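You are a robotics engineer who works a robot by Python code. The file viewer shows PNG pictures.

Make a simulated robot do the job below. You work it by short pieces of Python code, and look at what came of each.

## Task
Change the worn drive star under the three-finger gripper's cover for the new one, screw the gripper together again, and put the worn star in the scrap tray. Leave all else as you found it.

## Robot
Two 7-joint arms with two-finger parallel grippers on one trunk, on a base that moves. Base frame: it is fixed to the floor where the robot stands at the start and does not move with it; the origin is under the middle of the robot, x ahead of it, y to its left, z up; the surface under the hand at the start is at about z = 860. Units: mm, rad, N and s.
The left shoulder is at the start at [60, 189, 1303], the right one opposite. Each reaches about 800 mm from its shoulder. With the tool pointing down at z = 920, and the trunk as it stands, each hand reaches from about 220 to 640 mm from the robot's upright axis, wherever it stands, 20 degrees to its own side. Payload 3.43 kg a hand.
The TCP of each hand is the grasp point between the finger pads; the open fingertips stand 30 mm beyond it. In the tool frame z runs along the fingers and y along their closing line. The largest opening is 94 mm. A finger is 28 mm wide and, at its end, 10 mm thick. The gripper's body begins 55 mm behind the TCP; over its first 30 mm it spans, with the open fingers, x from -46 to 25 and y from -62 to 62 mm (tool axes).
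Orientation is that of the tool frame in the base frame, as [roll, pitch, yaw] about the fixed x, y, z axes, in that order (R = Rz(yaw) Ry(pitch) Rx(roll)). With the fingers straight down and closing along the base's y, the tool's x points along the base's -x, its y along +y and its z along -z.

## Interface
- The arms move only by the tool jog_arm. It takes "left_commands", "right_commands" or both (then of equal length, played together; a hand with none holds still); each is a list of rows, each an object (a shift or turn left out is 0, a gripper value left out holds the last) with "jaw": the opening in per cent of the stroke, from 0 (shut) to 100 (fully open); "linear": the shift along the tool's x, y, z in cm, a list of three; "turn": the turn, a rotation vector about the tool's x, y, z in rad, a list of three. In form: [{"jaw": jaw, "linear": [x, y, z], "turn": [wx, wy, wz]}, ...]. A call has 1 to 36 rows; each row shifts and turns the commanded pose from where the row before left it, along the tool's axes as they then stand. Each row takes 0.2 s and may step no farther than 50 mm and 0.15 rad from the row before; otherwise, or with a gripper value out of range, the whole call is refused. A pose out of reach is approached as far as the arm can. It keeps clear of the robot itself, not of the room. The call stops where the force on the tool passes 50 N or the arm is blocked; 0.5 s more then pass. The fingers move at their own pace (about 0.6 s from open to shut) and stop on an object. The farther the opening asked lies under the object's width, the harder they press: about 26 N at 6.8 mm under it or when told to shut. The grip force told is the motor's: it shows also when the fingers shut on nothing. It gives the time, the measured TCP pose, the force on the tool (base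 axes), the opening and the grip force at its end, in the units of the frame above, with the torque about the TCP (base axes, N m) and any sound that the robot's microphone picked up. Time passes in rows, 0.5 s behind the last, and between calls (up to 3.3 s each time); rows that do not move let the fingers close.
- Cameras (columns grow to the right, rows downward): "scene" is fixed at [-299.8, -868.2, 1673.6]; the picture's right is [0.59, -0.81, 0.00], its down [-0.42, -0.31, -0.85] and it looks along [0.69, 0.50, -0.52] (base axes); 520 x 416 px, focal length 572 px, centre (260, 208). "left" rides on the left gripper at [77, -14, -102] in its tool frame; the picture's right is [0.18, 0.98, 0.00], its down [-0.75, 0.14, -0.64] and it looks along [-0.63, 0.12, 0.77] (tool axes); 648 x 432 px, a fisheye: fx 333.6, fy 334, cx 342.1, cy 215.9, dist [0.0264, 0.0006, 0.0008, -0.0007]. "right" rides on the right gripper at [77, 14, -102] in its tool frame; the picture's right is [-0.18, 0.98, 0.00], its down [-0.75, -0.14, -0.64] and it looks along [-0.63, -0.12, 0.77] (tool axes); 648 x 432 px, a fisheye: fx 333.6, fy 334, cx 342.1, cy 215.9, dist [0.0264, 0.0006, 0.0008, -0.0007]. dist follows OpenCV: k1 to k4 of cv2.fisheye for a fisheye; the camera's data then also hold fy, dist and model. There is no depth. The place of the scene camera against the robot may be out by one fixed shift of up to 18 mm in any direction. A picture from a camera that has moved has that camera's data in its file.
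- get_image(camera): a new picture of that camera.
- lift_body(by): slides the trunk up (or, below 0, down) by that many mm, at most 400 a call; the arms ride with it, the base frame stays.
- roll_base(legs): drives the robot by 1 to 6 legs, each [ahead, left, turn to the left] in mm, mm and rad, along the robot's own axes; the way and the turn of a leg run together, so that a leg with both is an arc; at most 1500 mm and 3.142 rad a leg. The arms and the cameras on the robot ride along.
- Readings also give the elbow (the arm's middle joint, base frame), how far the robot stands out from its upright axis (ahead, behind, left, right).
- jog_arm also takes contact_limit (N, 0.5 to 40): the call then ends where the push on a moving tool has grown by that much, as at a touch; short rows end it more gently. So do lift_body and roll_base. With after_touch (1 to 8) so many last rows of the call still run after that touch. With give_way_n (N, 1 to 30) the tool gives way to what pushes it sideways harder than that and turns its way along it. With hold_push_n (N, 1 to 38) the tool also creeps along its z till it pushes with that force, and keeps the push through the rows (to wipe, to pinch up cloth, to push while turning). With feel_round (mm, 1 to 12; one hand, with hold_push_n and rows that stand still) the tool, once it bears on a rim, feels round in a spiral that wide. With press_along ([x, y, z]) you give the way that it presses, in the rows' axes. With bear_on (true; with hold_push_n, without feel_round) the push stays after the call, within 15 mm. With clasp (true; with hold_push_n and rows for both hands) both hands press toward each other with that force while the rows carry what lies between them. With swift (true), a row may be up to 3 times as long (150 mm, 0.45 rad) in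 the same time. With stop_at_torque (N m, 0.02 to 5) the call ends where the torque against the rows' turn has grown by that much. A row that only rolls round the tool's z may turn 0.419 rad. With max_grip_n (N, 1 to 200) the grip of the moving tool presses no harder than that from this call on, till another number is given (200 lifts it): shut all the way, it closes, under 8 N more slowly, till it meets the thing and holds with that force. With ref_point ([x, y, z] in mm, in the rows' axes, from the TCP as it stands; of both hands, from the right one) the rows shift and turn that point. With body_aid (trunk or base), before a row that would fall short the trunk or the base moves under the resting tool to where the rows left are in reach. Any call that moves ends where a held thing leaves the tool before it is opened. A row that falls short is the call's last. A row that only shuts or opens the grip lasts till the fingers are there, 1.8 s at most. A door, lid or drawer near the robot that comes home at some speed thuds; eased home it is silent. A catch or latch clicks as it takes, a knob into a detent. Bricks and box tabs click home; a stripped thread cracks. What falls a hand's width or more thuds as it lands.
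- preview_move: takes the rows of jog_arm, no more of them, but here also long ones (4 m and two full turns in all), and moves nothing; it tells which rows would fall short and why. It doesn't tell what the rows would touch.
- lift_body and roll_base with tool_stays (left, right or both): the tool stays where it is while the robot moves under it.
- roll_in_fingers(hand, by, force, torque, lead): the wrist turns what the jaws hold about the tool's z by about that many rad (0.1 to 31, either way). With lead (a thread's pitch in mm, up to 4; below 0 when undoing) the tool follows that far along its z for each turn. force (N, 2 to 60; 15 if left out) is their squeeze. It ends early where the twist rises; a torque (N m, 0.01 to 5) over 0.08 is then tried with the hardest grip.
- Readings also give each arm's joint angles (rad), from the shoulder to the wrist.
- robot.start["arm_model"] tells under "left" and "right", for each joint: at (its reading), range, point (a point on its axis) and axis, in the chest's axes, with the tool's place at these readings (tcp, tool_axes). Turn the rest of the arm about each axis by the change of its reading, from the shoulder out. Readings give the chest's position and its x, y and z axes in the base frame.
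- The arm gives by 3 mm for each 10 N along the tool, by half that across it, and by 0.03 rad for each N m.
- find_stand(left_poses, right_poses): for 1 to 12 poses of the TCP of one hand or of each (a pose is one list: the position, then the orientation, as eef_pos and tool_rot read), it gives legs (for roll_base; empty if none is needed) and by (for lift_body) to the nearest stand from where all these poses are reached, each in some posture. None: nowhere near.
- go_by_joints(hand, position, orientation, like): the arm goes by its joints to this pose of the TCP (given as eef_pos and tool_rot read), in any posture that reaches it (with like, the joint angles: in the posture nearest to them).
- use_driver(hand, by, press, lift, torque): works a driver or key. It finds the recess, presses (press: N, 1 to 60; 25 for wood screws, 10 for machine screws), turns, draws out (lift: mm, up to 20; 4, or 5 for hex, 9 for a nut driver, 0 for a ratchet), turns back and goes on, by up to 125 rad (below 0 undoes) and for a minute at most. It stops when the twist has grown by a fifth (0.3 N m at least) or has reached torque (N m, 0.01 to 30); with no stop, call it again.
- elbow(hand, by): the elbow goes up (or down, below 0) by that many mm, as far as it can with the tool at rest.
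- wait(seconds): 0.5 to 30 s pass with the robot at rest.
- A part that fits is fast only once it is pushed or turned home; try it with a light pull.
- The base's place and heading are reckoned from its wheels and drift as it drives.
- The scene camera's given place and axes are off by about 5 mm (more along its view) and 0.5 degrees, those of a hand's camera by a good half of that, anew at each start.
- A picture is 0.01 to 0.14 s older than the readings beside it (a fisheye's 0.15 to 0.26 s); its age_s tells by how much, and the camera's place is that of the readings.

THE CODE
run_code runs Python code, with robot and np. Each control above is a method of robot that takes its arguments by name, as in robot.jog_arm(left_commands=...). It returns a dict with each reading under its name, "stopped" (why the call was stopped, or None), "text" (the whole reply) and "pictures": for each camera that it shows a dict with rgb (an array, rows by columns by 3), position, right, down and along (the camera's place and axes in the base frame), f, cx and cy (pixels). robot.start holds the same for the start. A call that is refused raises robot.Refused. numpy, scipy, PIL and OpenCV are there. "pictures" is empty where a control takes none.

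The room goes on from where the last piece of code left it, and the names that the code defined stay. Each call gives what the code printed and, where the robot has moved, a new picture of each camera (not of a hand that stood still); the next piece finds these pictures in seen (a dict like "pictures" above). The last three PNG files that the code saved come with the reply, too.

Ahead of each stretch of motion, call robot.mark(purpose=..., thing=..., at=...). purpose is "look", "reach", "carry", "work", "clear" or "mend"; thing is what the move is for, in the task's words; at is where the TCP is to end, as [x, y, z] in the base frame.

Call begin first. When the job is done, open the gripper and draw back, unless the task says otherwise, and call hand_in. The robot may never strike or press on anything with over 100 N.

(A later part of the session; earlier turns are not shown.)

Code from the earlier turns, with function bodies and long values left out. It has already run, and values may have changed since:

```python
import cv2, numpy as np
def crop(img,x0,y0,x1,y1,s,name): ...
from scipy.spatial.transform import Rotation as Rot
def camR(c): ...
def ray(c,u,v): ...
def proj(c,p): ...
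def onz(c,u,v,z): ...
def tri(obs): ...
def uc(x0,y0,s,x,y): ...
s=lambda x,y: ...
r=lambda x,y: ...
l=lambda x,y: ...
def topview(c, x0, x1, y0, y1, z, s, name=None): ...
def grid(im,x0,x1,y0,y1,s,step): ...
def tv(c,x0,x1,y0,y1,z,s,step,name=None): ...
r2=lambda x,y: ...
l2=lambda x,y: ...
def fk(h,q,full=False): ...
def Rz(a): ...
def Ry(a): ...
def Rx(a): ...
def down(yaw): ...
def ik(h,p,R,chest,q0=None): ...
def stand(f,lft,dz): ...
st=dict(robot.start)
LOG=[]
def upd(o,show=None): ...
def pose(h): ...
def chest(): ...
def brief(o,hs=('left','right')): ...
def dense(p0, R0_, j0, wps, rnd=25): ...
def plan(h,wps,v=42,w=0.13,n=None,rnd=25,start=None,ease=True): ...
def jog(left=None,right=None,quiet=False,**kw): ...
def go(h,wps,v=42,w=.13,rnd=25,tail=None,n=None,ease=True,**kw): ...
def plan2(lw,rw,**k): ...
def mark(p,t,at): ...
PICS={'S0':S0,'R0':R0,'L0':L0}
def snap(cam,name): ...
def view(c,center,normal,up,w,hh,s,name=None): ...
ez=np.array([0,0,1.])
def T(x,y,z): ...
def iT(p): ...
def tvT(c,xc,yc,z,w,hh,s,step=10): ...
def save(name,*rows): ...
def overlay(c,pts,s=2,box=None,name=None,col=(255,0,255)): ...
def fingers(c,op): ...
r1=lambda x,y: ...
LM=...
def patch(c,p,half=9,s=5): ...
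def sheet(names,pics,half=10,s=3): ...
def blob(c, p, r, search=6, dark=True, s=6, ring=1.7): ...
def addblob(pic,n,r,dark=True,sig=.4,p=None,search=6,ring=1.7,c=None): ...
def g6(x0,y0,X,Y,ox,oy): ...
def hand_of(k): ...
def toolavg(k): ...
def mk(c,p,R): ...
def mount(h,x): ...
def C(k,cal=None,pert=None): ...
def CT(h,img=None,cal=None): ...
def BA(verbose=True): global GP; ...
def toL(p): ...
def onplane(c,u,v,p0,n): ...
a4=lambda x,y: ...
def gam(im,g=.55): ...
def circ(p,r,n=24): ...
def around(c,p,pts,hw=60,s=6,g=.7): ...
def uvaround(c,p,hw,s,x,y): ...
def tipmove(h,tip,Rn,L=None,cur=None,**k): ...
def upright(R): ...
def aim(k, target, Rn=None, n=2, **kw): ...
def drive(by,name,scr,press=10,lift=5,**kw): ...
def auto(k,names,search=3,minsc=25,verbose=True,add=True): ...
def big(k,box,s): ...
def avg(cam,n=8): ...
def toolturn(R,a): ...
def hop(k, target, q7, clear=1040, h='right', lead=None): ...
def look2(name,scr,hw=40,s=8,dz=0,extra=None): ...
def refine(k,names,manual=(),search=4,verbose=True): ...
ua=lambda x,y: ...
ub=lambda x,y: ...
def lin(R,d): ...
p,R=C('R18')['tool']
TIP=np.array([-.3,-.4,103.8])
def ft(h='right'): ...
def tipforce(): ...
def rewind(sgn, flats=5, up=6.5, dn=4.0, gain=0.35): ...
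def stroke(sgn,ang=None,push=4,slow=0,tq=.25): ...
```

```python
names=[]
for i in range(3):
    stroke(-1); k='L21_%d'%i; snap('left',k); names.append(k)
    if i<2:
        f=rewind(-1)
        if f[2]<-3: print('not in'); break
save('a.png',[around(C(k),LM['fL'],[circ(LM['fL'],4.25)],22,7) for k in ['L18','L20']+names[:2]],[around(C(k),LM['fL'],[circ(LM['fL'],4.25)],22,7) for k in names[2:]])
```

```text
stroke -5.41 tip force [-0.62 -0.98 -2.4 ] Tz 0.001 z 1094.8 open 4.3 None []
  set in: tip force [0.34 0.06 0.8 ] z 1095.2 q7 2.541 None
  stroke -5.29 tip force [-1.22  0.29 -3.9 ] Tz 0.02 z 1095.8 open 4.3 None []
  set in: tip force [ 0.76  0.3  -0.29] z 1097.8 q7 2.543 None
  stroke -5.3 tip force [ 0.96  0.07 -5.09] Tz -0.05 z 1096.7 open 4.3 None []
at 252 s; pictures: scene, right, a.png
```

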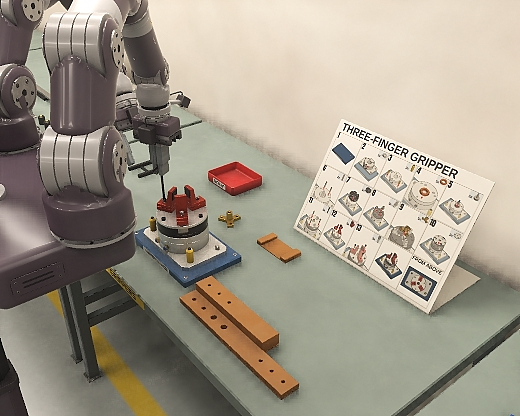

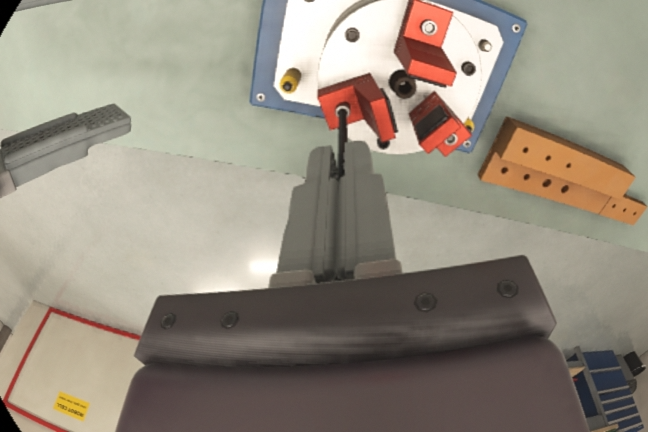

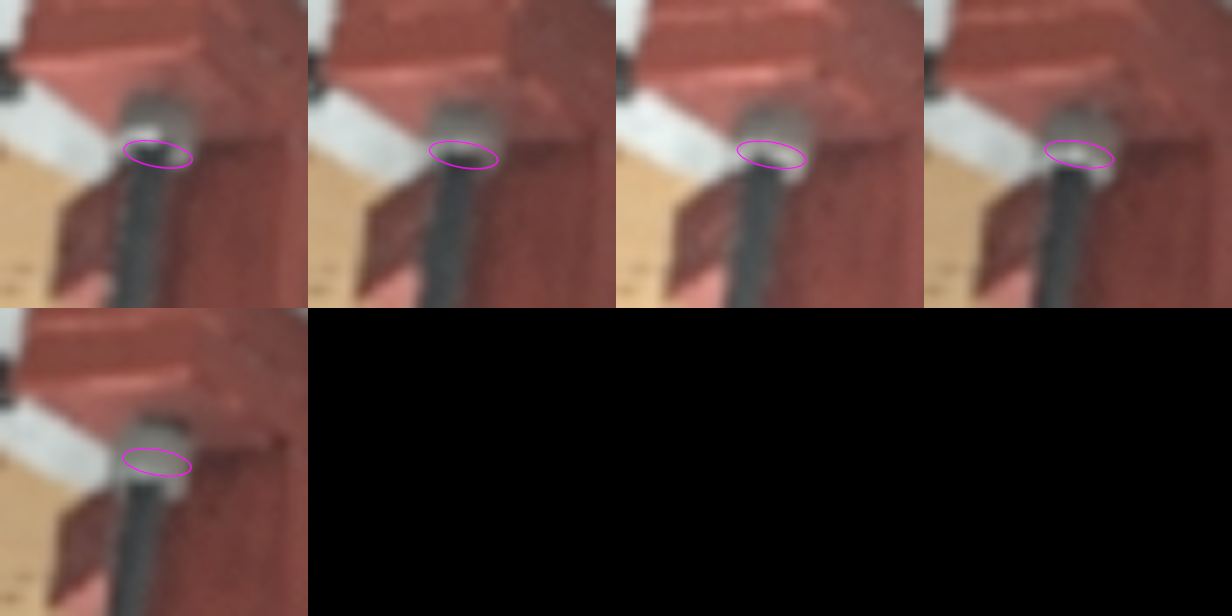

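```python
def zfk(h='right'): return fk(h,st[h+'_joint angles'])[0][2]+1302.5
def zz(): return .5*(zfk()+st['right_eef_pos'][2])
zs=[zz()]; print(zs); names=[]
for i in range(5):
    f=rewind(-1)
    if f[2]<-3: print('not in'); break
    o=stroke(-1); zs.append(zz()); k='L22_%d'%i; snap('left',k); names.append(k)
    if o['stopped'] or zs[-1]-zs[-2]<.4: break
print(np.array(zs))
save('a.png',[around(C(k),LM['fL'],[circ(LM['fL'],4.25)],22,6) for k in names])
```

```text
[np.float64(1096.3806076580677)]
  set in: tip force [1.13 0.46 0.31] z 1098.0 q7 2.534 None
  stroke -5.29 tip force [-0.17 -0.71 -2.7 ] Tz 0.01 z 1097.5 open 4.3 None []
  set in: tip force [0.9  0.14 0.6 ] z 1098.7 q7 2.536 None
  stroke -5.29 tip force [ 0.82 -0.84 -3.79] Tz -0.009 z 1098.4 open 4.3 None []
  set in: tip force [ 1.01 -0.33  0.51] z 1096.9 q7 2.531 None
  stroke -5.28 tip force [-0.89  0.05 -5.41] Tz 0.01 z 1097.8 open 4.3 None []
[1096.38 1097.   1097.41 1097.04]
at 275 s; pictures: scene, a.png
```

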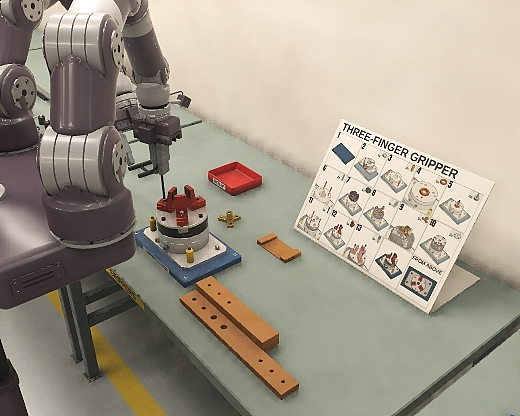

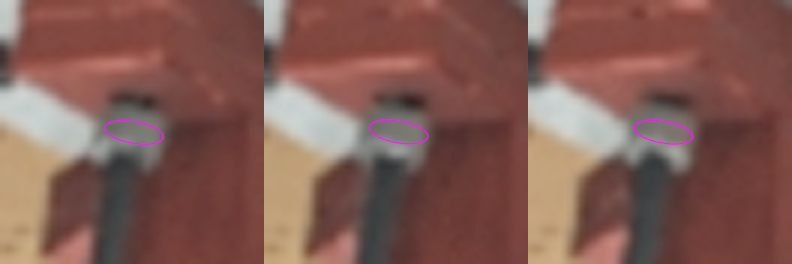

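```python
def align(k0,k,box):
    x0,y0,x1,y1=box; a=cv2.resize(PICS[k0]['rgb'][y0:y1,x0:x1],None,fx=10,fy=10,interpolation=cv2.INTER_CUBIC).astype(np.float32)
    b=cv2.resize(PICS[k]['rgb'][y0-5:y1+5,x0-5:x1+5],None,fx=10,fy=10,interpolation=cv2.INTER_CUBIC).astype(np.float32)
    m=cv2.matchTemplate(b,a,cv2.TM_CCOEFF_NORMED); i,j=np.unravel_index(m.argmax(),m.shape); return np.array([j-50,i-50])/10
ks=['L13','L18','L20','L21_0','L21_1','L21_2','L22_0','L22_1','L22_2']; out=[]
for k in ks:
    d=align('L22_2',k,(325,130,375,165)); M=np.float32([[14,0,-(272+d[0])*14],[0,14,-(155+d[1])*14]])
    im=gam(cv2.warpAffine(PICS[k]['rgb'],M,(420,420),flags=cv2.INTER_CUBIC),.8)
    for y in range(0,420,42): cv2.line(im,(0,y),(40,y),(0,0,255),1); cv2.line(im,(380,y),(420,y),(0,0,255),1)
    cv2.putText(im,k,(45,14),0,.5,(0,0,255),1); out.append(im)
save('a.png',out[:3],out[3:6],out[6:])
for e in LOG[-16:]: print(e['t'],e['right_joint angles'][6],e['right_eef_pos'][2],round(fk('right',e['right_joint angles'])[0][2]+1302.5,2),e['right_contact_force'][2])
```

```text
223.6 1.471 1092.9 1092.33 3.9
224.9 1.499 1093.0 1092.98 5.2
226.2 1.478 1093.1 1093.12 4.4
229.9 -2.623 1093.9 1093.25 5.1
234.0 2.655 1095.0 1094.81 -0.5
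237.5 -2.752 1094.8 1093.99 2.4
241.6 2.541 1095.2 1095.03 -0.8
244.9 -2.752 1095.8 1094.92 3.9
249.1 2.543 1097.8 1096.49 0.3
252.4 -2.759 1096.7 1096.06 5.1
256.5 2.534 1098.0 1097.46 -0.3
259.9 -2.754 1097.5 1096.5 2.7
264.0 2.536 1098.7 1098.69 -0.6
267.3 -2.751 1098.4 1096.43 3.8
271.3 2.531 1096.9 1097.87 -0.5
274.8 -2.749 1097.8 1096.27 5.4
at 275 s; pictures: a.png
```

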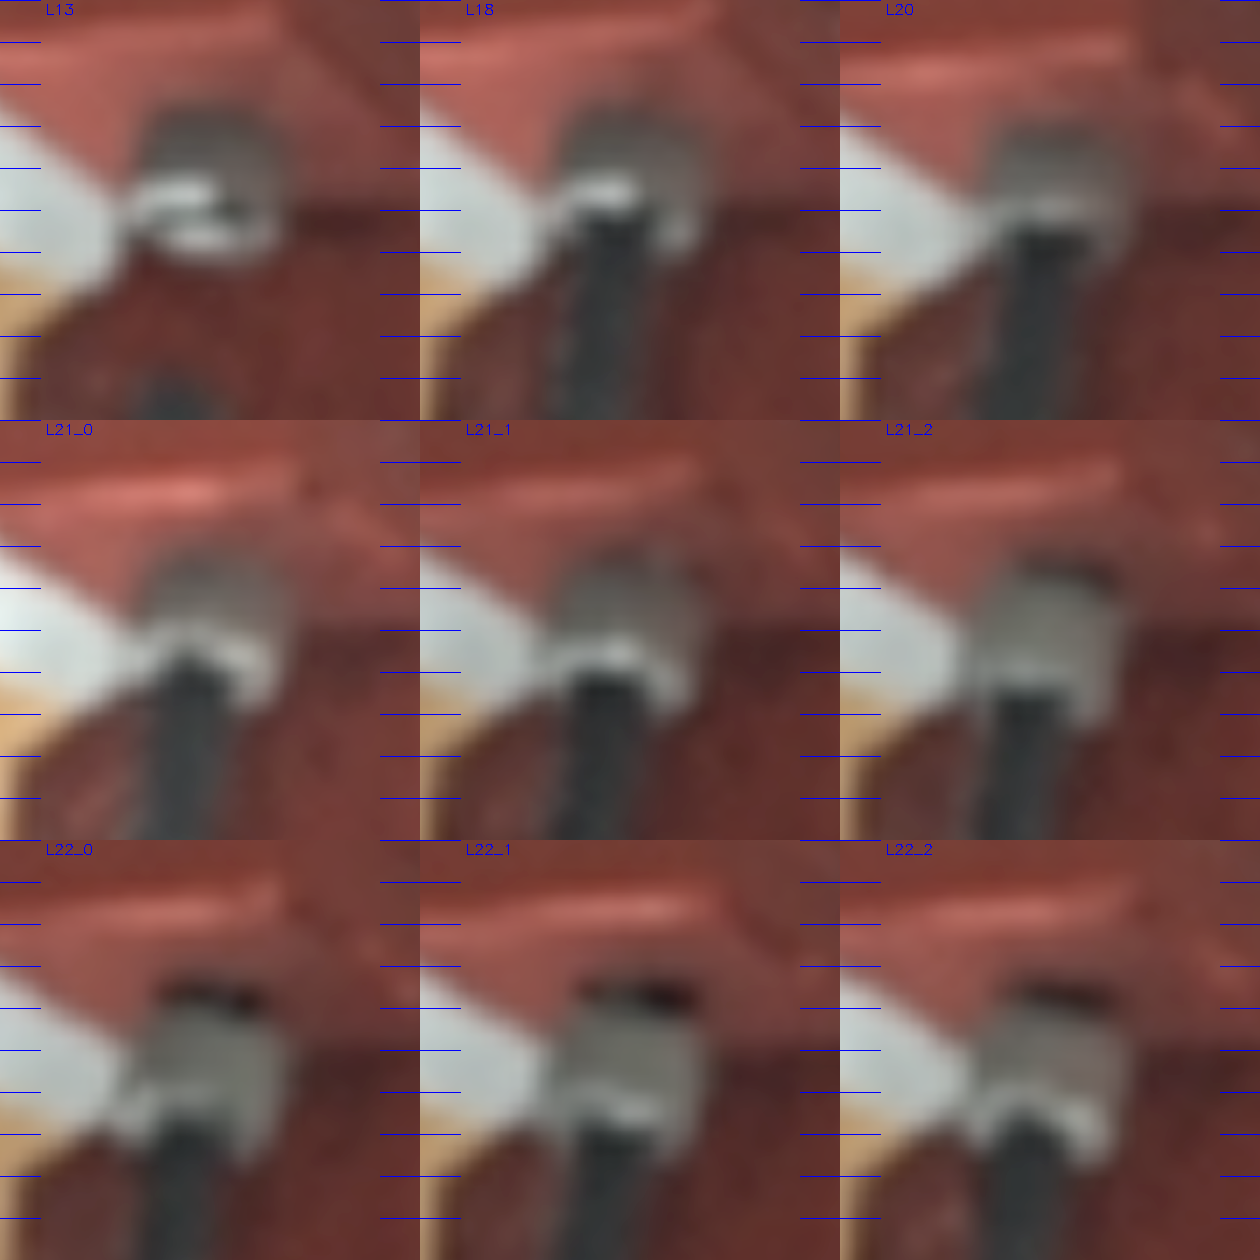

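```python
def findhead(k,p,red,r=4.8,search=5):
    c=dict(C(k))
    if red:
        f=c['rgb'].astype(float); g=np.clip((f[...,0]-.5*(f[...,1]+f[...,2]))/(f.mean(2)+15)*250,0,160); c['rgb']=np.repeat(g[...,None],3,2).astype(np.uint8)
    uv,q,sc=blob(c,p,r,search,True,ring=1.35); return q,sc
for k,n in(('R9','fR'),('R9','fL'),('R13','fF'),('R19','fF'),('R12','fL')):
    q,sc=findhead(k,LM[n]-[0,0,2.8],True); print(k,n,iT(q-LM[n]),sc)
HEADZ={'f':993.3,'c':973.3}
def hopto(scr,q7,dz=0,clear=1045,h=22):
    tgt=np.r_[LM[scr][:2],HEADZ[scr[0]]+dz+h]
    rows=hop(None,tgt+[0,0,3],q7,clear=clear)
    mark('reach','finger screw' if scr[0]=='f' else 'cover screw',tgt+[0,0,TIP[2]])
    return jog(right=rows+[{'linear':[0,0,.3]},{},{}],swift=True)
def sight(name,scr,dz=0,show=True):
    k='R'+name; snap('right',k); zt=HEADZ[scr[0]]+dz
    q,sc=findhead(k,np.r_[LM[scr][:2],zt-2.8],scr[0]=='f'); c=C(k); p,R=c['tool']; top=np.r_[q[:2],zt]
    d=top-(p+R@TIP); print('head-tip',iT(d),'score',round(float(sc)),'vs map',iT(q-LM[scr])[:2],'lean',iT(R[:,2])[:2]*1000)
    if show: save('a.png',around(c,top,[circ(top,4.7),p+R@TIP],32,10))
    return d,R
o=hopto('fF',2.7)
d,R=sight('23','fF')
```

```text
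R9 fR [ 1.07 -0.4  -2.8 ] 108.27757
R9 fL [ 0.85  0.78 -2.8 ] 109.82166
R13 fF [ 0.53 -1.99 -2.8 ] 109.59381
R19 fF [ 1.    1.55 -2.8 ] 118.93926
R12 fL [ 2.83 -4.08 -2.8 ] 1.2825971
t 278.7 stopped: None
  right [557.5, -74.9, 1117.1] [3.137, 0.0, 0.812] F [-0.2, 0.8, -0.5] T [0.02, -0.02, -0.01] open 4.3 26.4 q [-0.658, 0.518, 0.466, 1.429, -0.009, 0.723, 2.717]
  > right joints allow a turn about the tool's z of: [0.175, -5.585]
head-tip [ -1.08   1.54 -19.52] score 112 vs map [-0.57 -1.  ] lean [ 5.02 -2.17]
at 279 s; pictures: scene, right, a.png
```

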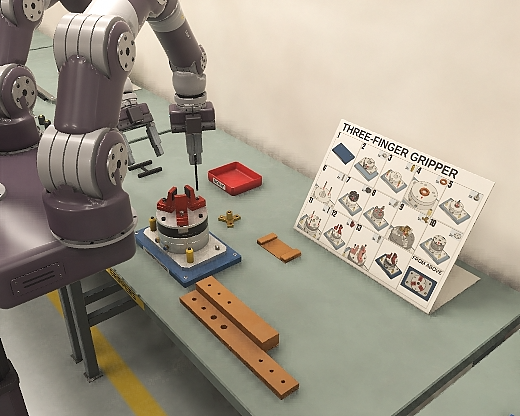

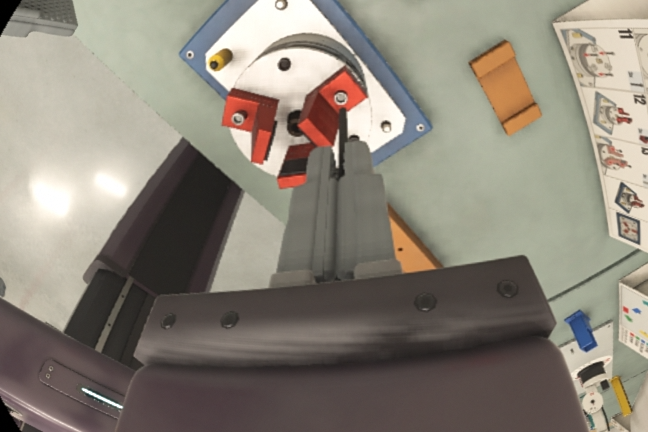

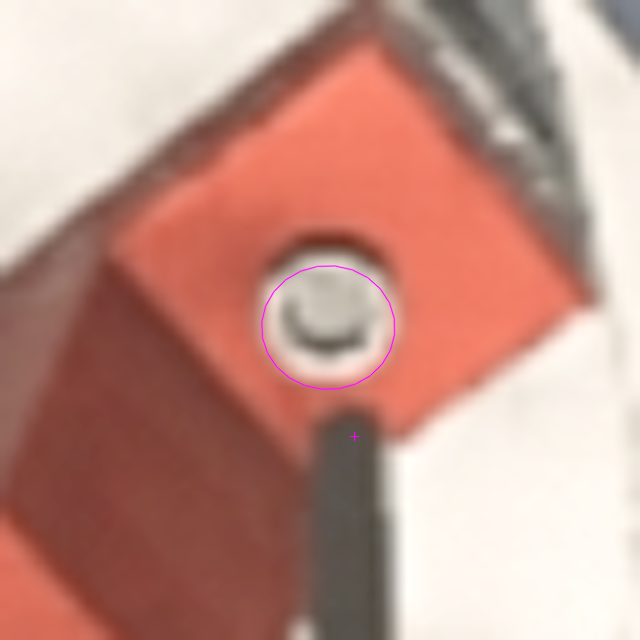

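```python
def sight(name,scr,dz=0,show=True):
    global SIGHT
    k='R'+name; snap('right',k); zt=HEADZ[scr[0]]+dz
    q,sc=findhead(k,np.r_[LM[scr][:2],zt-(.7 if scr[0]=='f' else 2.6)],scr[0]=='f'); c=C(k); p,R=c['tool']; top=np.r_[q[:2],zt]
    d=top-(p+R@TIP); print('head-tip',iT(d),'score',round(float(sc)),'vs map',iT(q-LM[scr])[:2],'lean',iT(R[:,2])[:2]*1000)
    if show: save('a.png',around(c,top,[circ(top,4.7),p+R@TIP],32,10))
    SIGHT=(k,top); return d,R
def fix(head=None,tip=None):
    # by-eye corrections in the 10x crop of the last sight
    global TIP
    k,top=SIGHT; c=C(k); p,R=c['tool']; t2=top
    if tip is not None: TIP=onplane(CT('right'),*uvaround(c,top,32,10,*tip),np.array([0,0,TIP[2]]),ez)
    if head is not None: t2=onz(c,*uvaround(c,top,32,10,*head),top[2])
    d=t2-(p+R@TIP); print('TIP',TIP,'head-tip',iT(d)); return d,R
def descend(d,R,gap=1.5):
    h=-d[2]-gap
    o=jog(right=[lin(R,[d[0]*.7,d[1]*.7,-h*.45]),lin(R,[d[0]*.3,d[1]*.3,-h*.4]),lin(R,[0,0,-h*.15]),{}],quiet=True)
    return o
def seat(sgn,ang=1.2):
    o=jog(right=[{},{},{}]+[{'turn':[0,0,sgn*.1]}]*int(round(ang/.1)),hold_push_n=4,stop_at_torque=.25,quiet=True)
    print('  seat: z',zz(),'tip force',tipforce(),'q7',st['right_joint angles'][6],o['stopped']); return o
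SIGHT=('R23',np.r_[findhead('R23',np.r_[LM['fF'][:2],993.3-2.8],True)[0][:2],993.3])
d,R=fix(head=(328,315),tip=(346,426))
mark('work','finger screw',LM['fF']+[0,0,100])
descend(d,R); print(zz()); seat(-1)
look2('24','fF',30,8)
```

```text
TIP [  0.51  -0.79 103.8 ] head-tip [ -0.51   1.37 -19.52]
1098.7003121174089
  seat: z 1092.9421662387035 tip force [ 0.27  0.55 -2.3 ] q7 1.501 None
tip [555.99  76.53 989.07] rel [-0.84 -0.18 -4.19] lean [2.11 6.07]
at 283 s; pictures: scene, right, a.png
```

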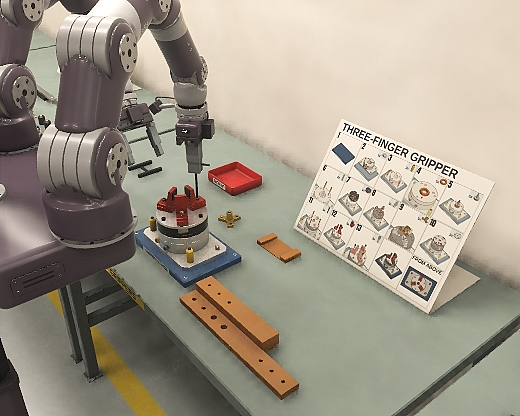

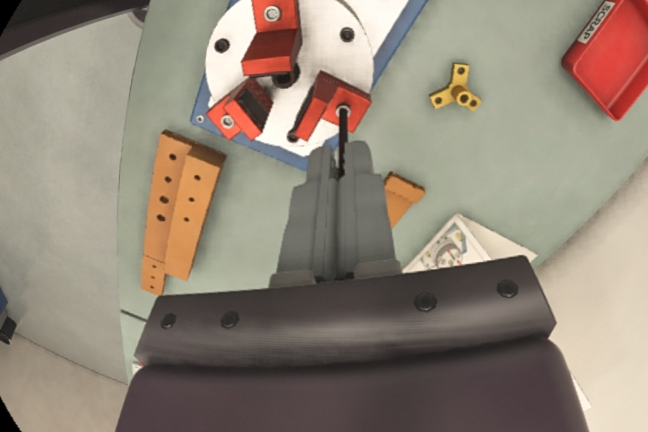

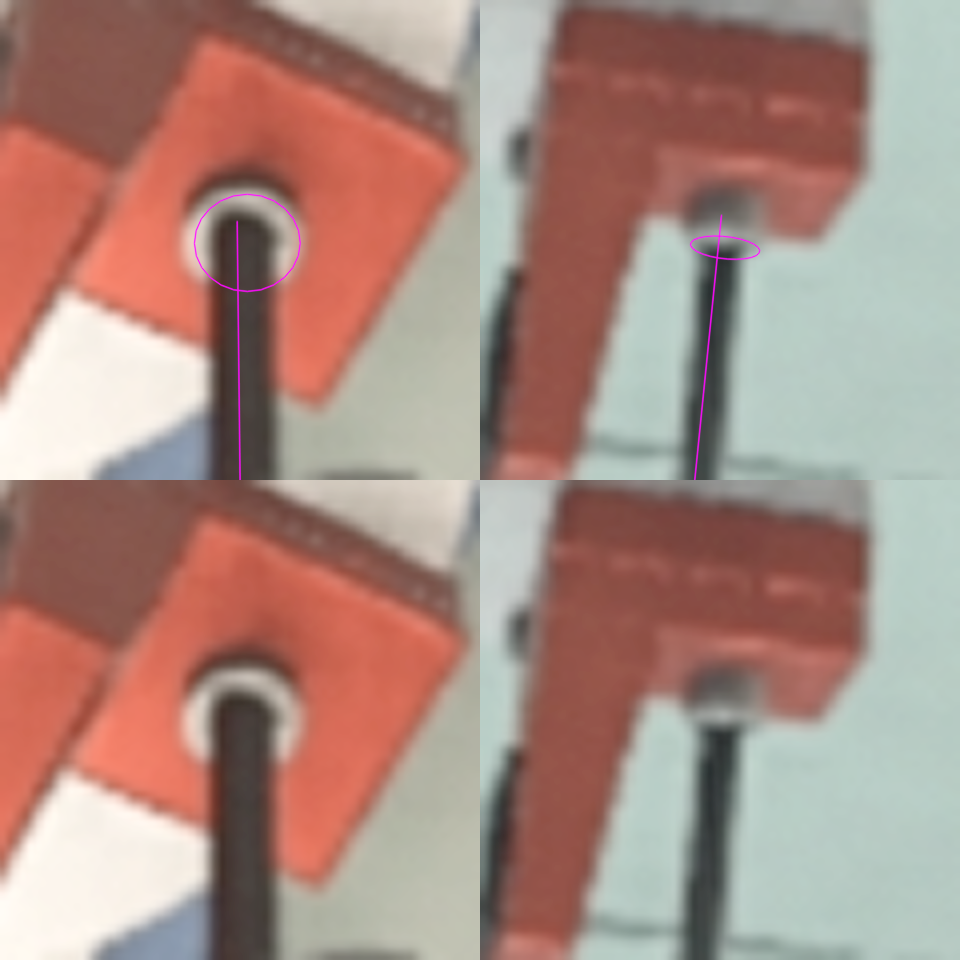

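```python
def undo(nmax,first=True,plateau=None):
    zs=[zz()]
    for i in range(nmax):
        if not(first and i==0):
            f=rewind(-1)
            if f[2]<-3:
                print('  not in at once'); o=seat(-1)
        o=stroke(-1); zs.append(zz())
        if o['stopped']: break
        if plateau and len(zs)>plateau and zs[-1]-zs[-2]<.3: break
    print(np.array(zs)); return zs
zs=undo(6)
look2('25','fF',30,8)
```

```text
stroke -4.26 tip force [-0.2  -0.38 -2.8 ] Tz -0.01 z 1093.2 open 4.3 None []
  set in: tip force [1.1  0.77 0.51] z 1094.7 q7 2.545 None
  stroke -5.3 tip force [-0.1  -0.48 -2.8 ] Tz -0.01 z 1095.0 open 4.3 None []
  set in: tip force [0.53 0.11 0.3 ] z 1096.9 q7 2.531 None
  stroke -5.27 tip force [-0.77  0.3  -3.  ] Tz 0.01 z 1096.2 open 4.3 None []
  set in: tip force [0.83 0.38 0.11] z 1095.3 q7 2.539 None
  stroke -5.29 tip force [ 0.67 -0.29 -5.3 ] Tz 0.03 z 1095.5 open 4.3 None []
  set in: tip force [-0.03 -0.21  0.  ] z 1096.6 q7 2.538 None
  stroke -5.29 tip force [-0.87 -0.18 -3.1 ] Tz 0.04 z 1097.0 open 4.3 None []
  set in: tip force [-0.    0.35  0.6 ] z 1096.8 q7 2.541 None
  stroke -5.3 tip force [-0.   -0.39 -2.5 ] Tz -0.04 z 1097.8 open 4.3 None []
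[1092.94 1093.62 1094.81 1095.65 1095.63 1096.34 1096.89]
tip [555.91  77.46 994.18] rel [-0.92  0.75  0.93] lean [1.58 6.52]
at 323 s; pictures: scene, right, a.png
```

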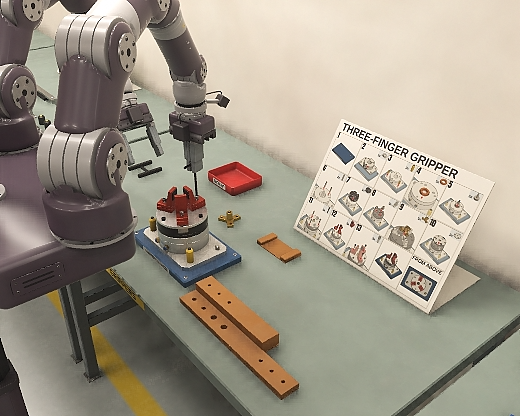

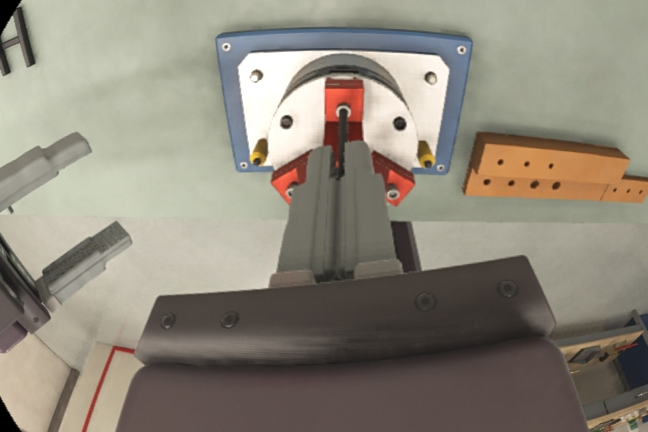

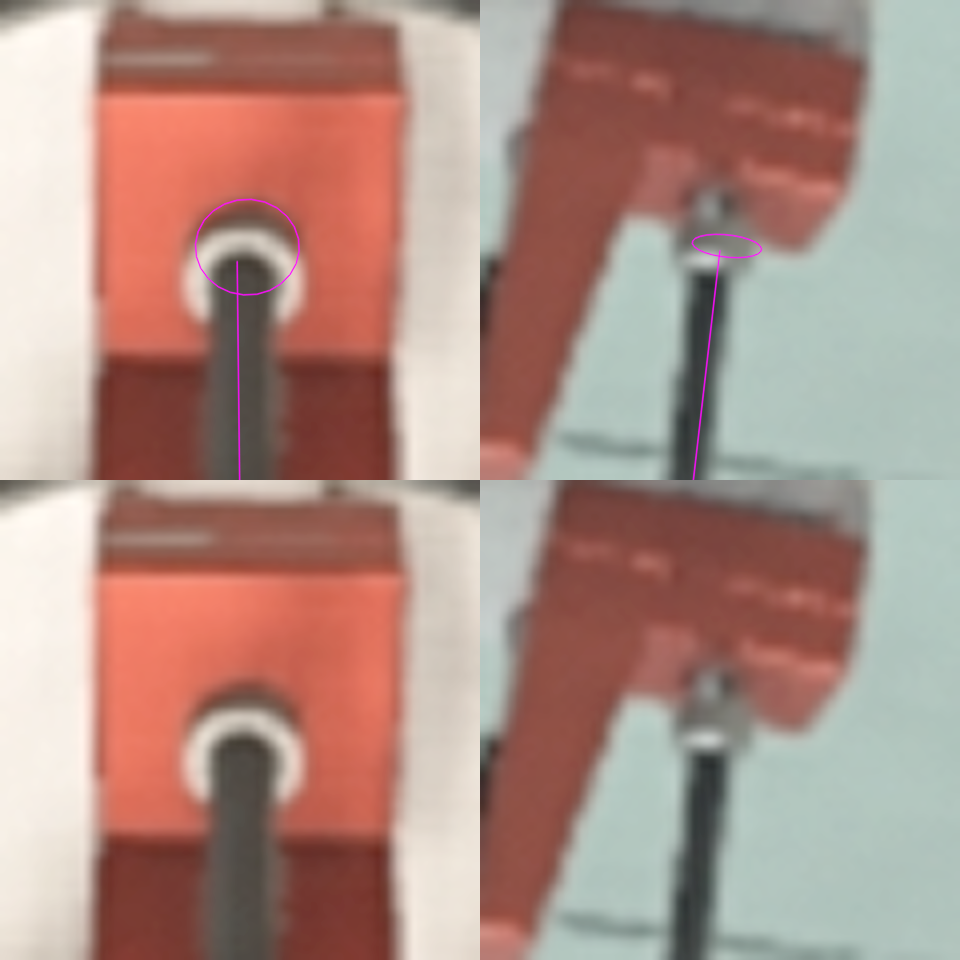

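```python
o=hopto('fR',2.7,dz=2.3)
d,R=sight('26','fR',dz=2.3)
```

```text
t 326.7 stopped: None
  right [482.2, -93.9, 1119.9] [3.135, 0.007, 0.846] F [-0.4, 1.1, 0.1] T [0.01, -0.04, 0.01] open 4.3 25.4 q [-0.689, 0.269, 0.599, 1.7, -0.017, 0.574, 2.723]
  > right joints allow a turn about the tool's z of: [0.175, -5.585]
head-tip [ -0.15  -0.16 -20.46] score 106 vs map [-0.81 -1.11] lean [ 3.51 -8.79]
at 327 s; pictures: scene, right, a.png
```

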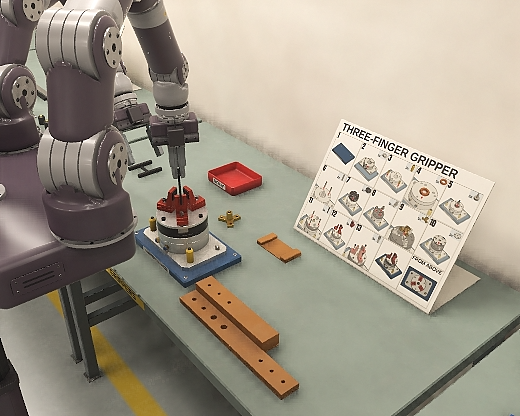

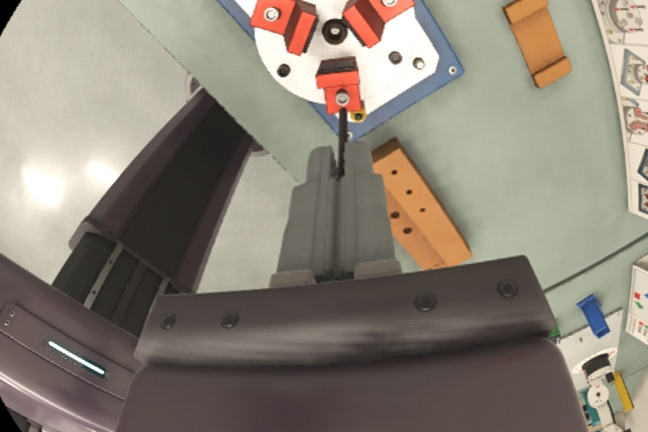

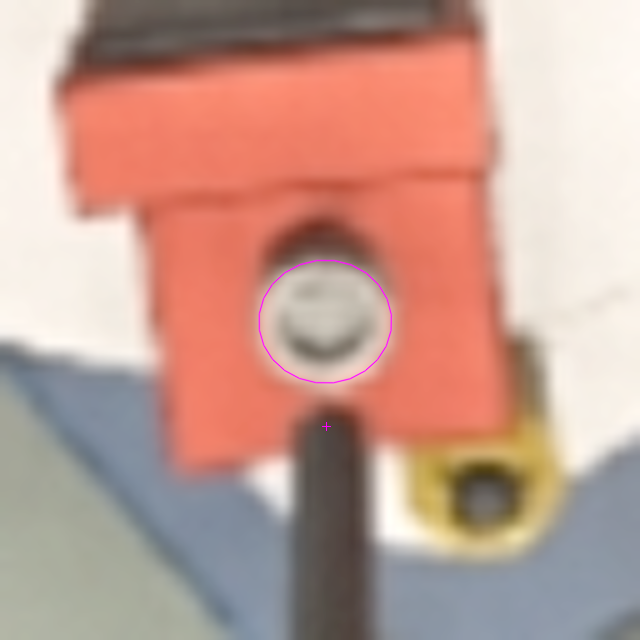

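```python
def descend(d,R,gap=1.5):
    h=-d[2]-gap; Ru=upright(R); lv=Rot.from_matrix(R.T@Ru).as_rotvec()*.8; sh=-(R@Rot.from_rotvec(lv).as_matrix()-R)@TIP
    r0=lin(R,np.array([d[0]*.8,d[1]*.8,-h*.45])+sh); r0['turn']=[float(x) for x in lv]
    return jog(right=[r0,lin(Ru,[d[0]*.2,d[1]*.2,-h*.4]),lin(Ru,[0,0,-h*.15]),{}],quiet=True)
d,R=fix(head=(325,322),tip=(329,422))
mark('work','finger screw',LM['fR']+[0,0,103])
descend(d,R); print(zz()); seat(-1)
if zz()<1097.3: zs=undo(4)
look2('27','fR',30,8,dz=4)
```

```text
TIP [  0.75  -0.54 103.8 ] head-tip [ -0.48  -0.31 -20.46]
1100.399073060542
  seat: z 1100.0079407517464 tip force [-0.47 -0.35 -4.9 ] q7 1.506 None
tip [488.34  36.27 997.03] rel [-2.13 -1.83  3.74] lean [4.37 3.55]
at 331 s; pictures: scene, right, a.png
```

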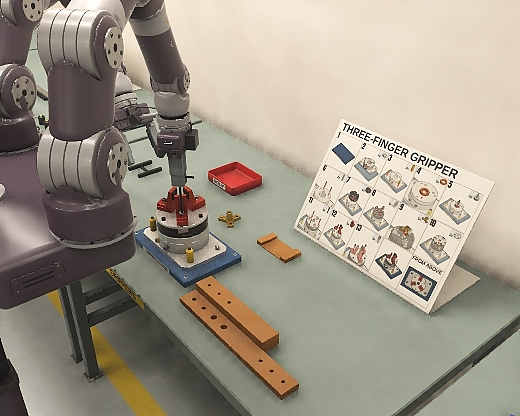

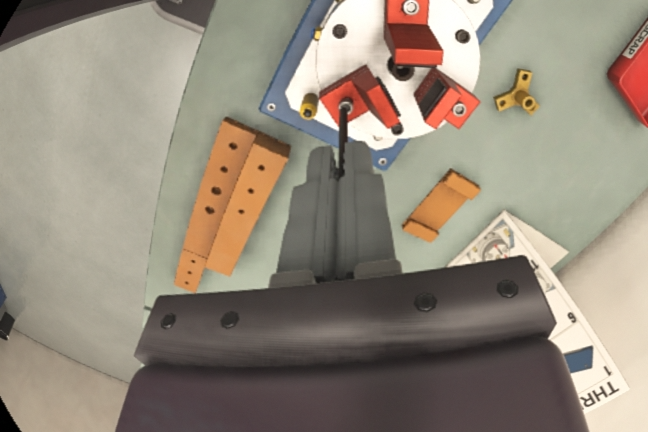

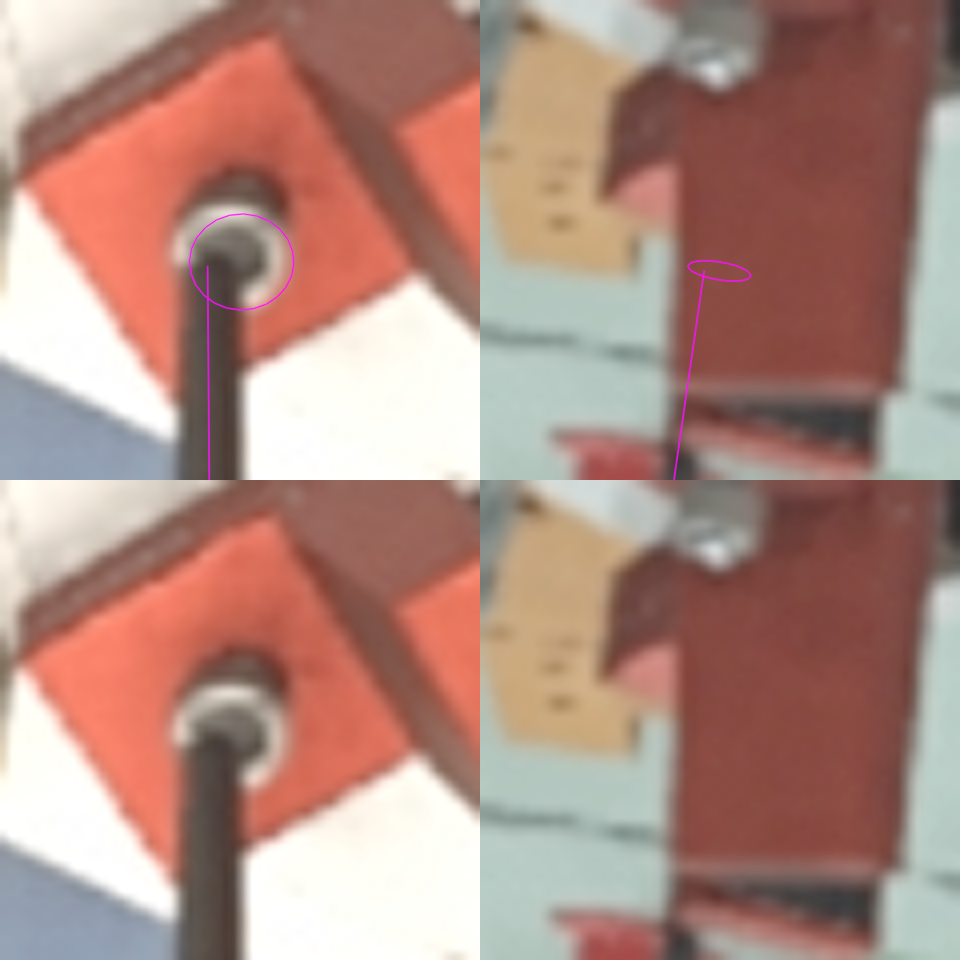

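```python
def shift_by_px(k,scr,hw,s,head,tip=None,dz=0):
    c=C(k); ct=CT('right'); z=np.array([0,0,TIP[2]])
    a=onplane(ct,*uvaround(c,LM[scr],hw,s,*head),z,ez); b=TIP if tip is None else onplane(ct,*uvaround(c,LM[scr],hw,s,*tip),z,ez)
    print('head in tool',a,'tip',b); return (a-b)[:2]
e=shift_by_px('R27','fR',30,8,(230,253))
f=tipforce(); e=e+f[:2]*.3
o=jog(right=[{'linear':[float(e[0]/20),float(e[1]/20),-.25]},{'linear':[float(e[0]/20),float(e[1]/20),0]},{}],quiet=True)
seat(-1)
if zz()<1098: zs=undo(2)
look2('28','fR',30,8,dz=4)
```

```text
head in tool [  1.5    1.49 103.8 ] tip [  0.75  -0.54 103.8 ]
  seat: z 1098.8692742569501 tip force [ 0.13  0.59 -5.8 ] q7 0.298 None
tip [488.9   37.07 995.26] rel [-1.57 -1.03  1.97] lean [-3.26  3.8 ]
at 335 s; pictures: scene, right, a.png
```

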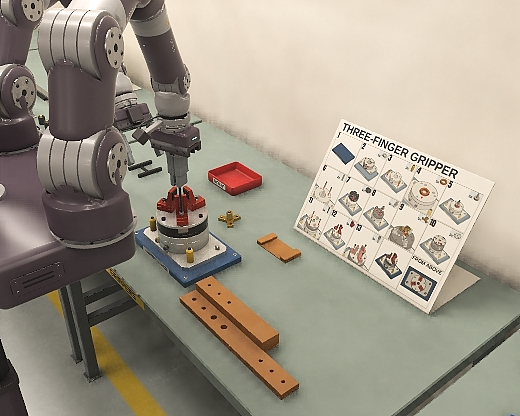

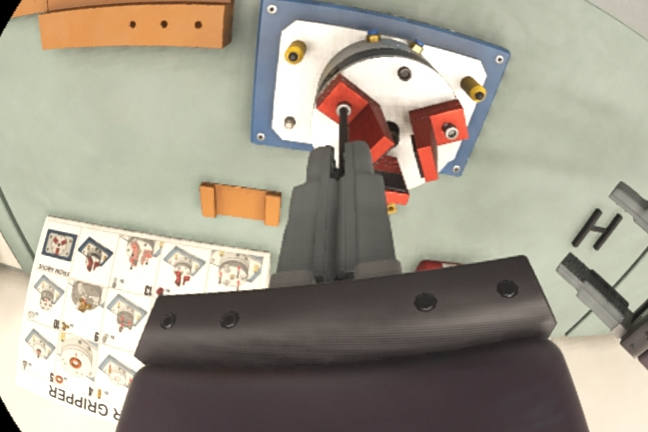

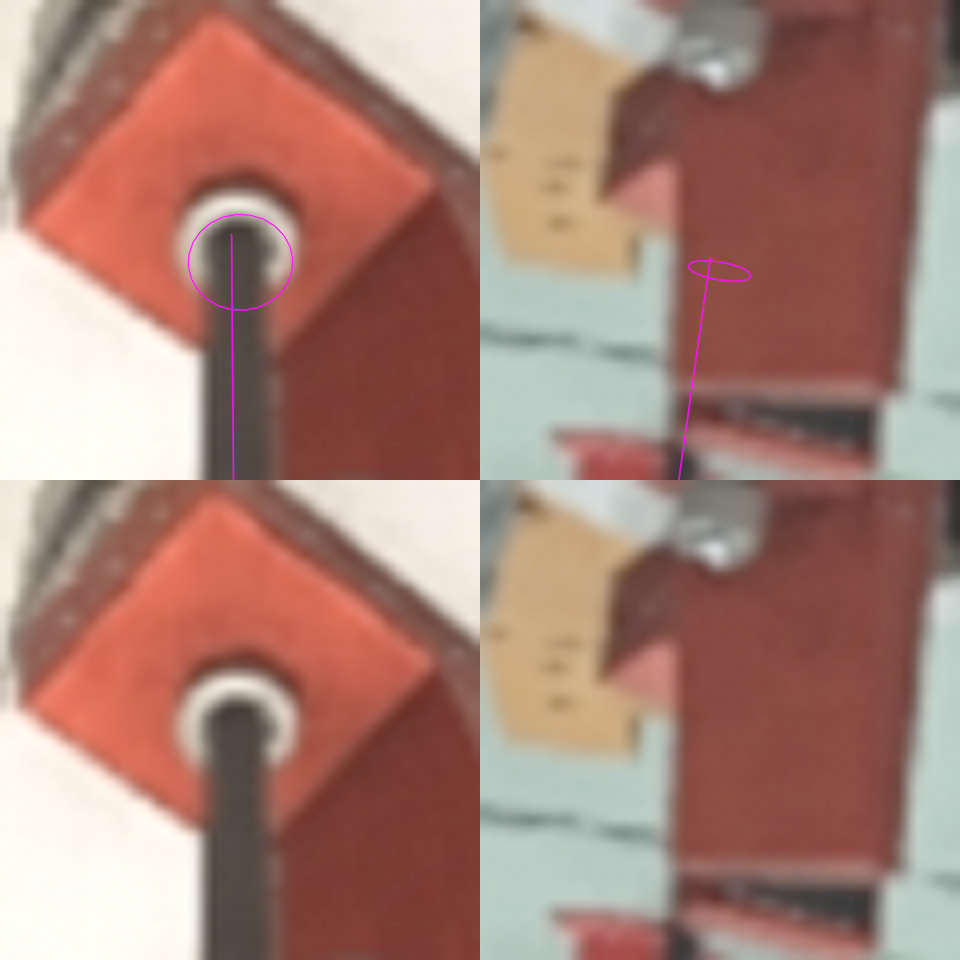

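```python
o=jog(right=[{'turn':[0,0,-.4]},{'turn':[0,0,.3]},{'turn':[0,0,-.4]},{}],hold_push_n=3,quiet=True); print(zz(),tipforce())
o=stroke(-1); print(zz())
look2('29','fR',30,8,dz=4)
```

```text
1099.1018265423072 [-1.39  0.33 -2.89]
  stroke -2.53 tip force [ 0.1  -0.19 -3.8 ] Tz 0.01 z 1098.6 open 4.3 None []
1098.7480925222235
tip [489.9   37.95 995.64] rel [-0.57 -0.15  2.35] lean [-4.12  0.98]
at 338 s; pictures: scene, right, a.png
```

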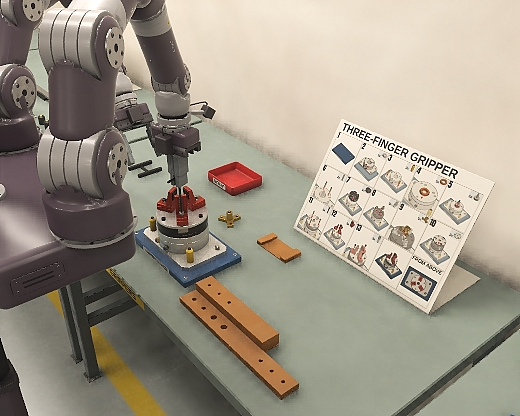

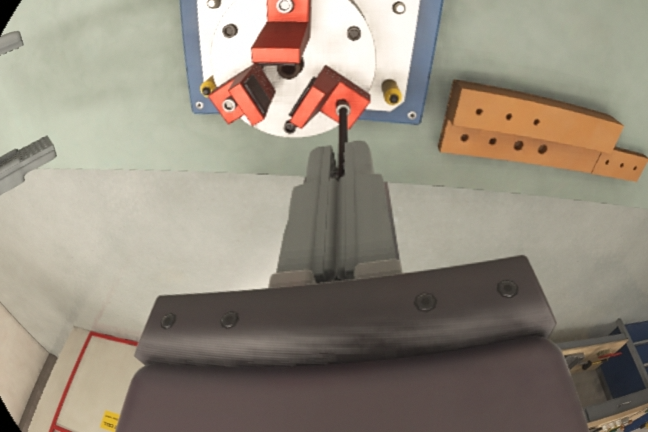

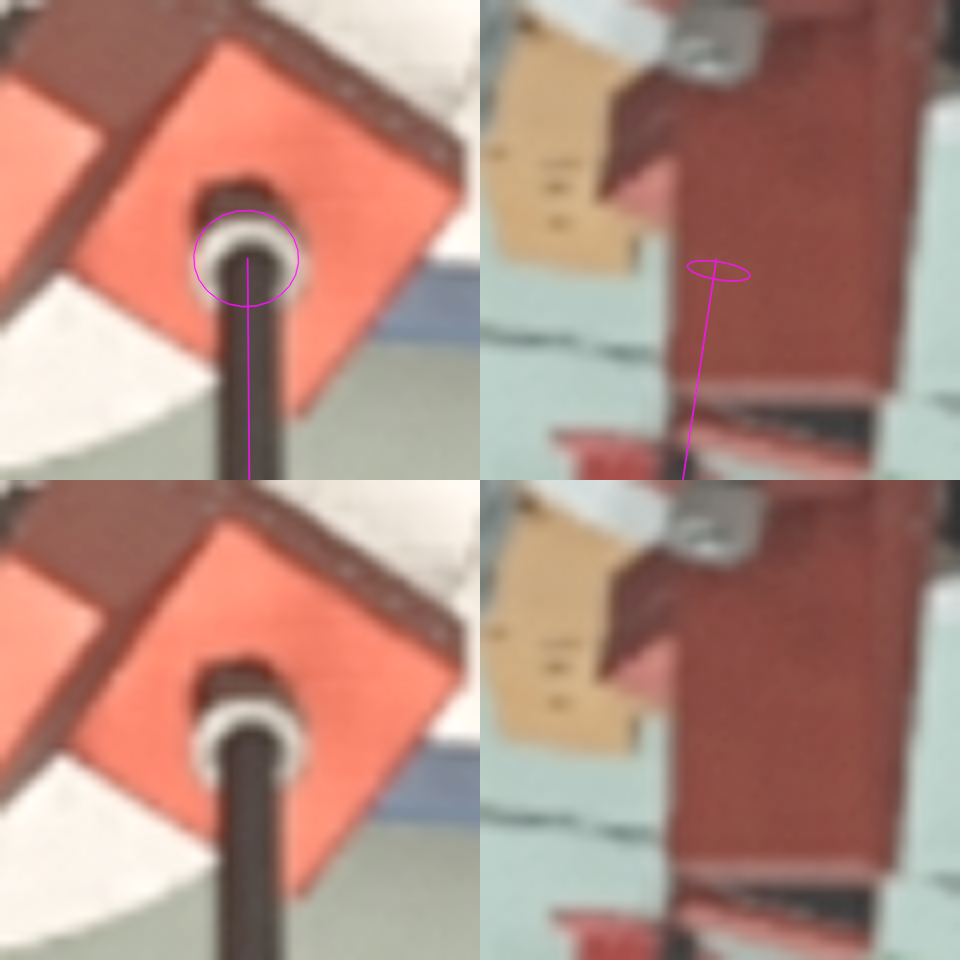

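```python
o=hopto('cN',2.7)
d,R=sight('30','cN')
```

```text
t 342.1 stopped: None
  right [467.8, -50.2, 1099.0] [3.137, 0.0, 0.966] F [-0.3, 0.2, -0.1] T [0.0, 0.02, 0.0] open 4.3 26.2 q [-0.808, 0.328, 0.614, 1.67, -0.005, 0.525, 2.714]
  > right joints allow a turn about the tool's z of: [0.175, -5.585]
head-tip [ -0.33   2.13 -21.69] score 118 vs map [-0.05  1.69] lean [ 3.79 -0.86]
at 342 s; pictures: scene, right, a.png
```

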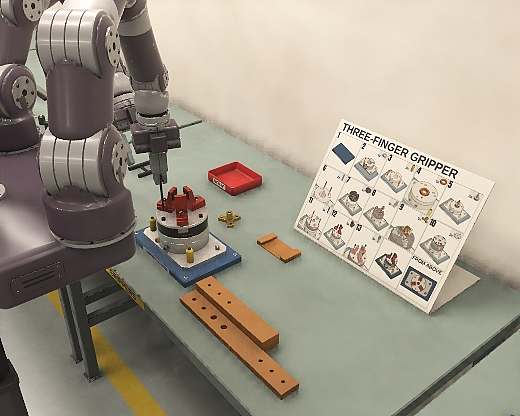

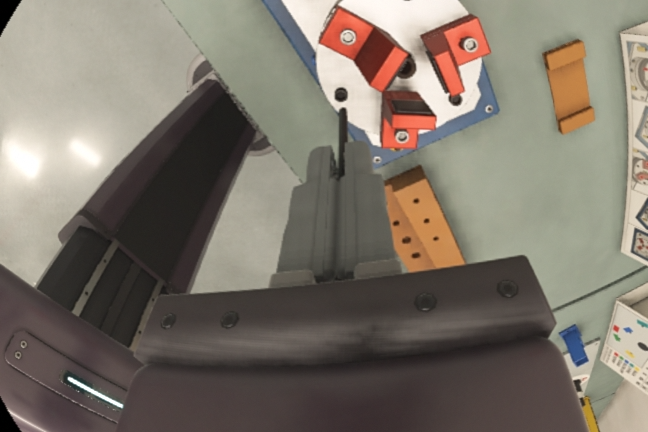

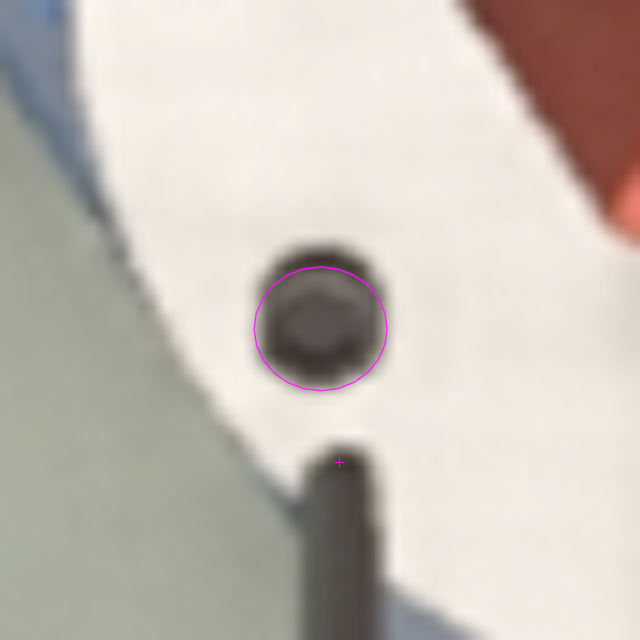

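```python
d,R=fix(tip=(342,465))
mark('work','cover screw',LM['cN']+[0,0,103])
descend(d,R); print(zz()); seat(-1)
if zz()<1075: zs=undo(6)
look2('31','cN',30,6,dz=3)
```

```text
TIP [  0.51  -0.39 103.8 ] head-tip [ -0.39   2.41 -21.69]
1078.499733276558
  seat: z 1073.2642934637333 tip force [ 0.72  0.14 -4.1 ] q7 1.513 None
  stroke -4.26 tip force [-1.32  0.39 -6.  ] Tz 0.03 z 1073.5 open 4.3 None []
  set in: tip force [ 1.21 -0.13  1.01] z 1074.8 q7 2.52 None
  stroke -5.27 tip force [ 0.05 -0.38 -2.4 ] Tz 0.01 z 1074.0 open 4.3 None []
  set in: tip force [ 0.2   0.65 -0.1 ] z 1075.7 q7 2.55 None
  stroke -5.3 tip force [-0.34  0.34 -6.  ] Tz 0.02 z 1075.3 open 4.3 None []
  set in: tip force [0.5  0.4  0.81] z 1075.6 q7 2.531 None
  stroke -5.28 tip force [ 0.88 -0.07 -3.1 ] Tz -0.0 z 1075.7 open 4.3 None []
  set in: tip force [ 0.69  0.1  -0.2 ] z 1077.6 q7 2.55 None
  stroke -5.31 tip force [ 0.52 -0.22 -3.4 ] Tz -0.02 z 1076.3 open 4.3 None []
  set in: tip force [ 0.39 -0.07  0.2 ] z 1078.0 q7 2.513 None
  stroke -5.26 tip force [-0.87 -0.79 -2.8 ] Tz -0.02 z 1076.8 open 4.3 None []
[1073.26 1072.95 1073.88 1074.83 1075.57 1076.16 1076.21]
tip [464.76  77.12 973.54] rel [0.64 0.79 3.02] lean [-5.61 -0.32]
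at 386 s; pictures: scene, right, a.png
```

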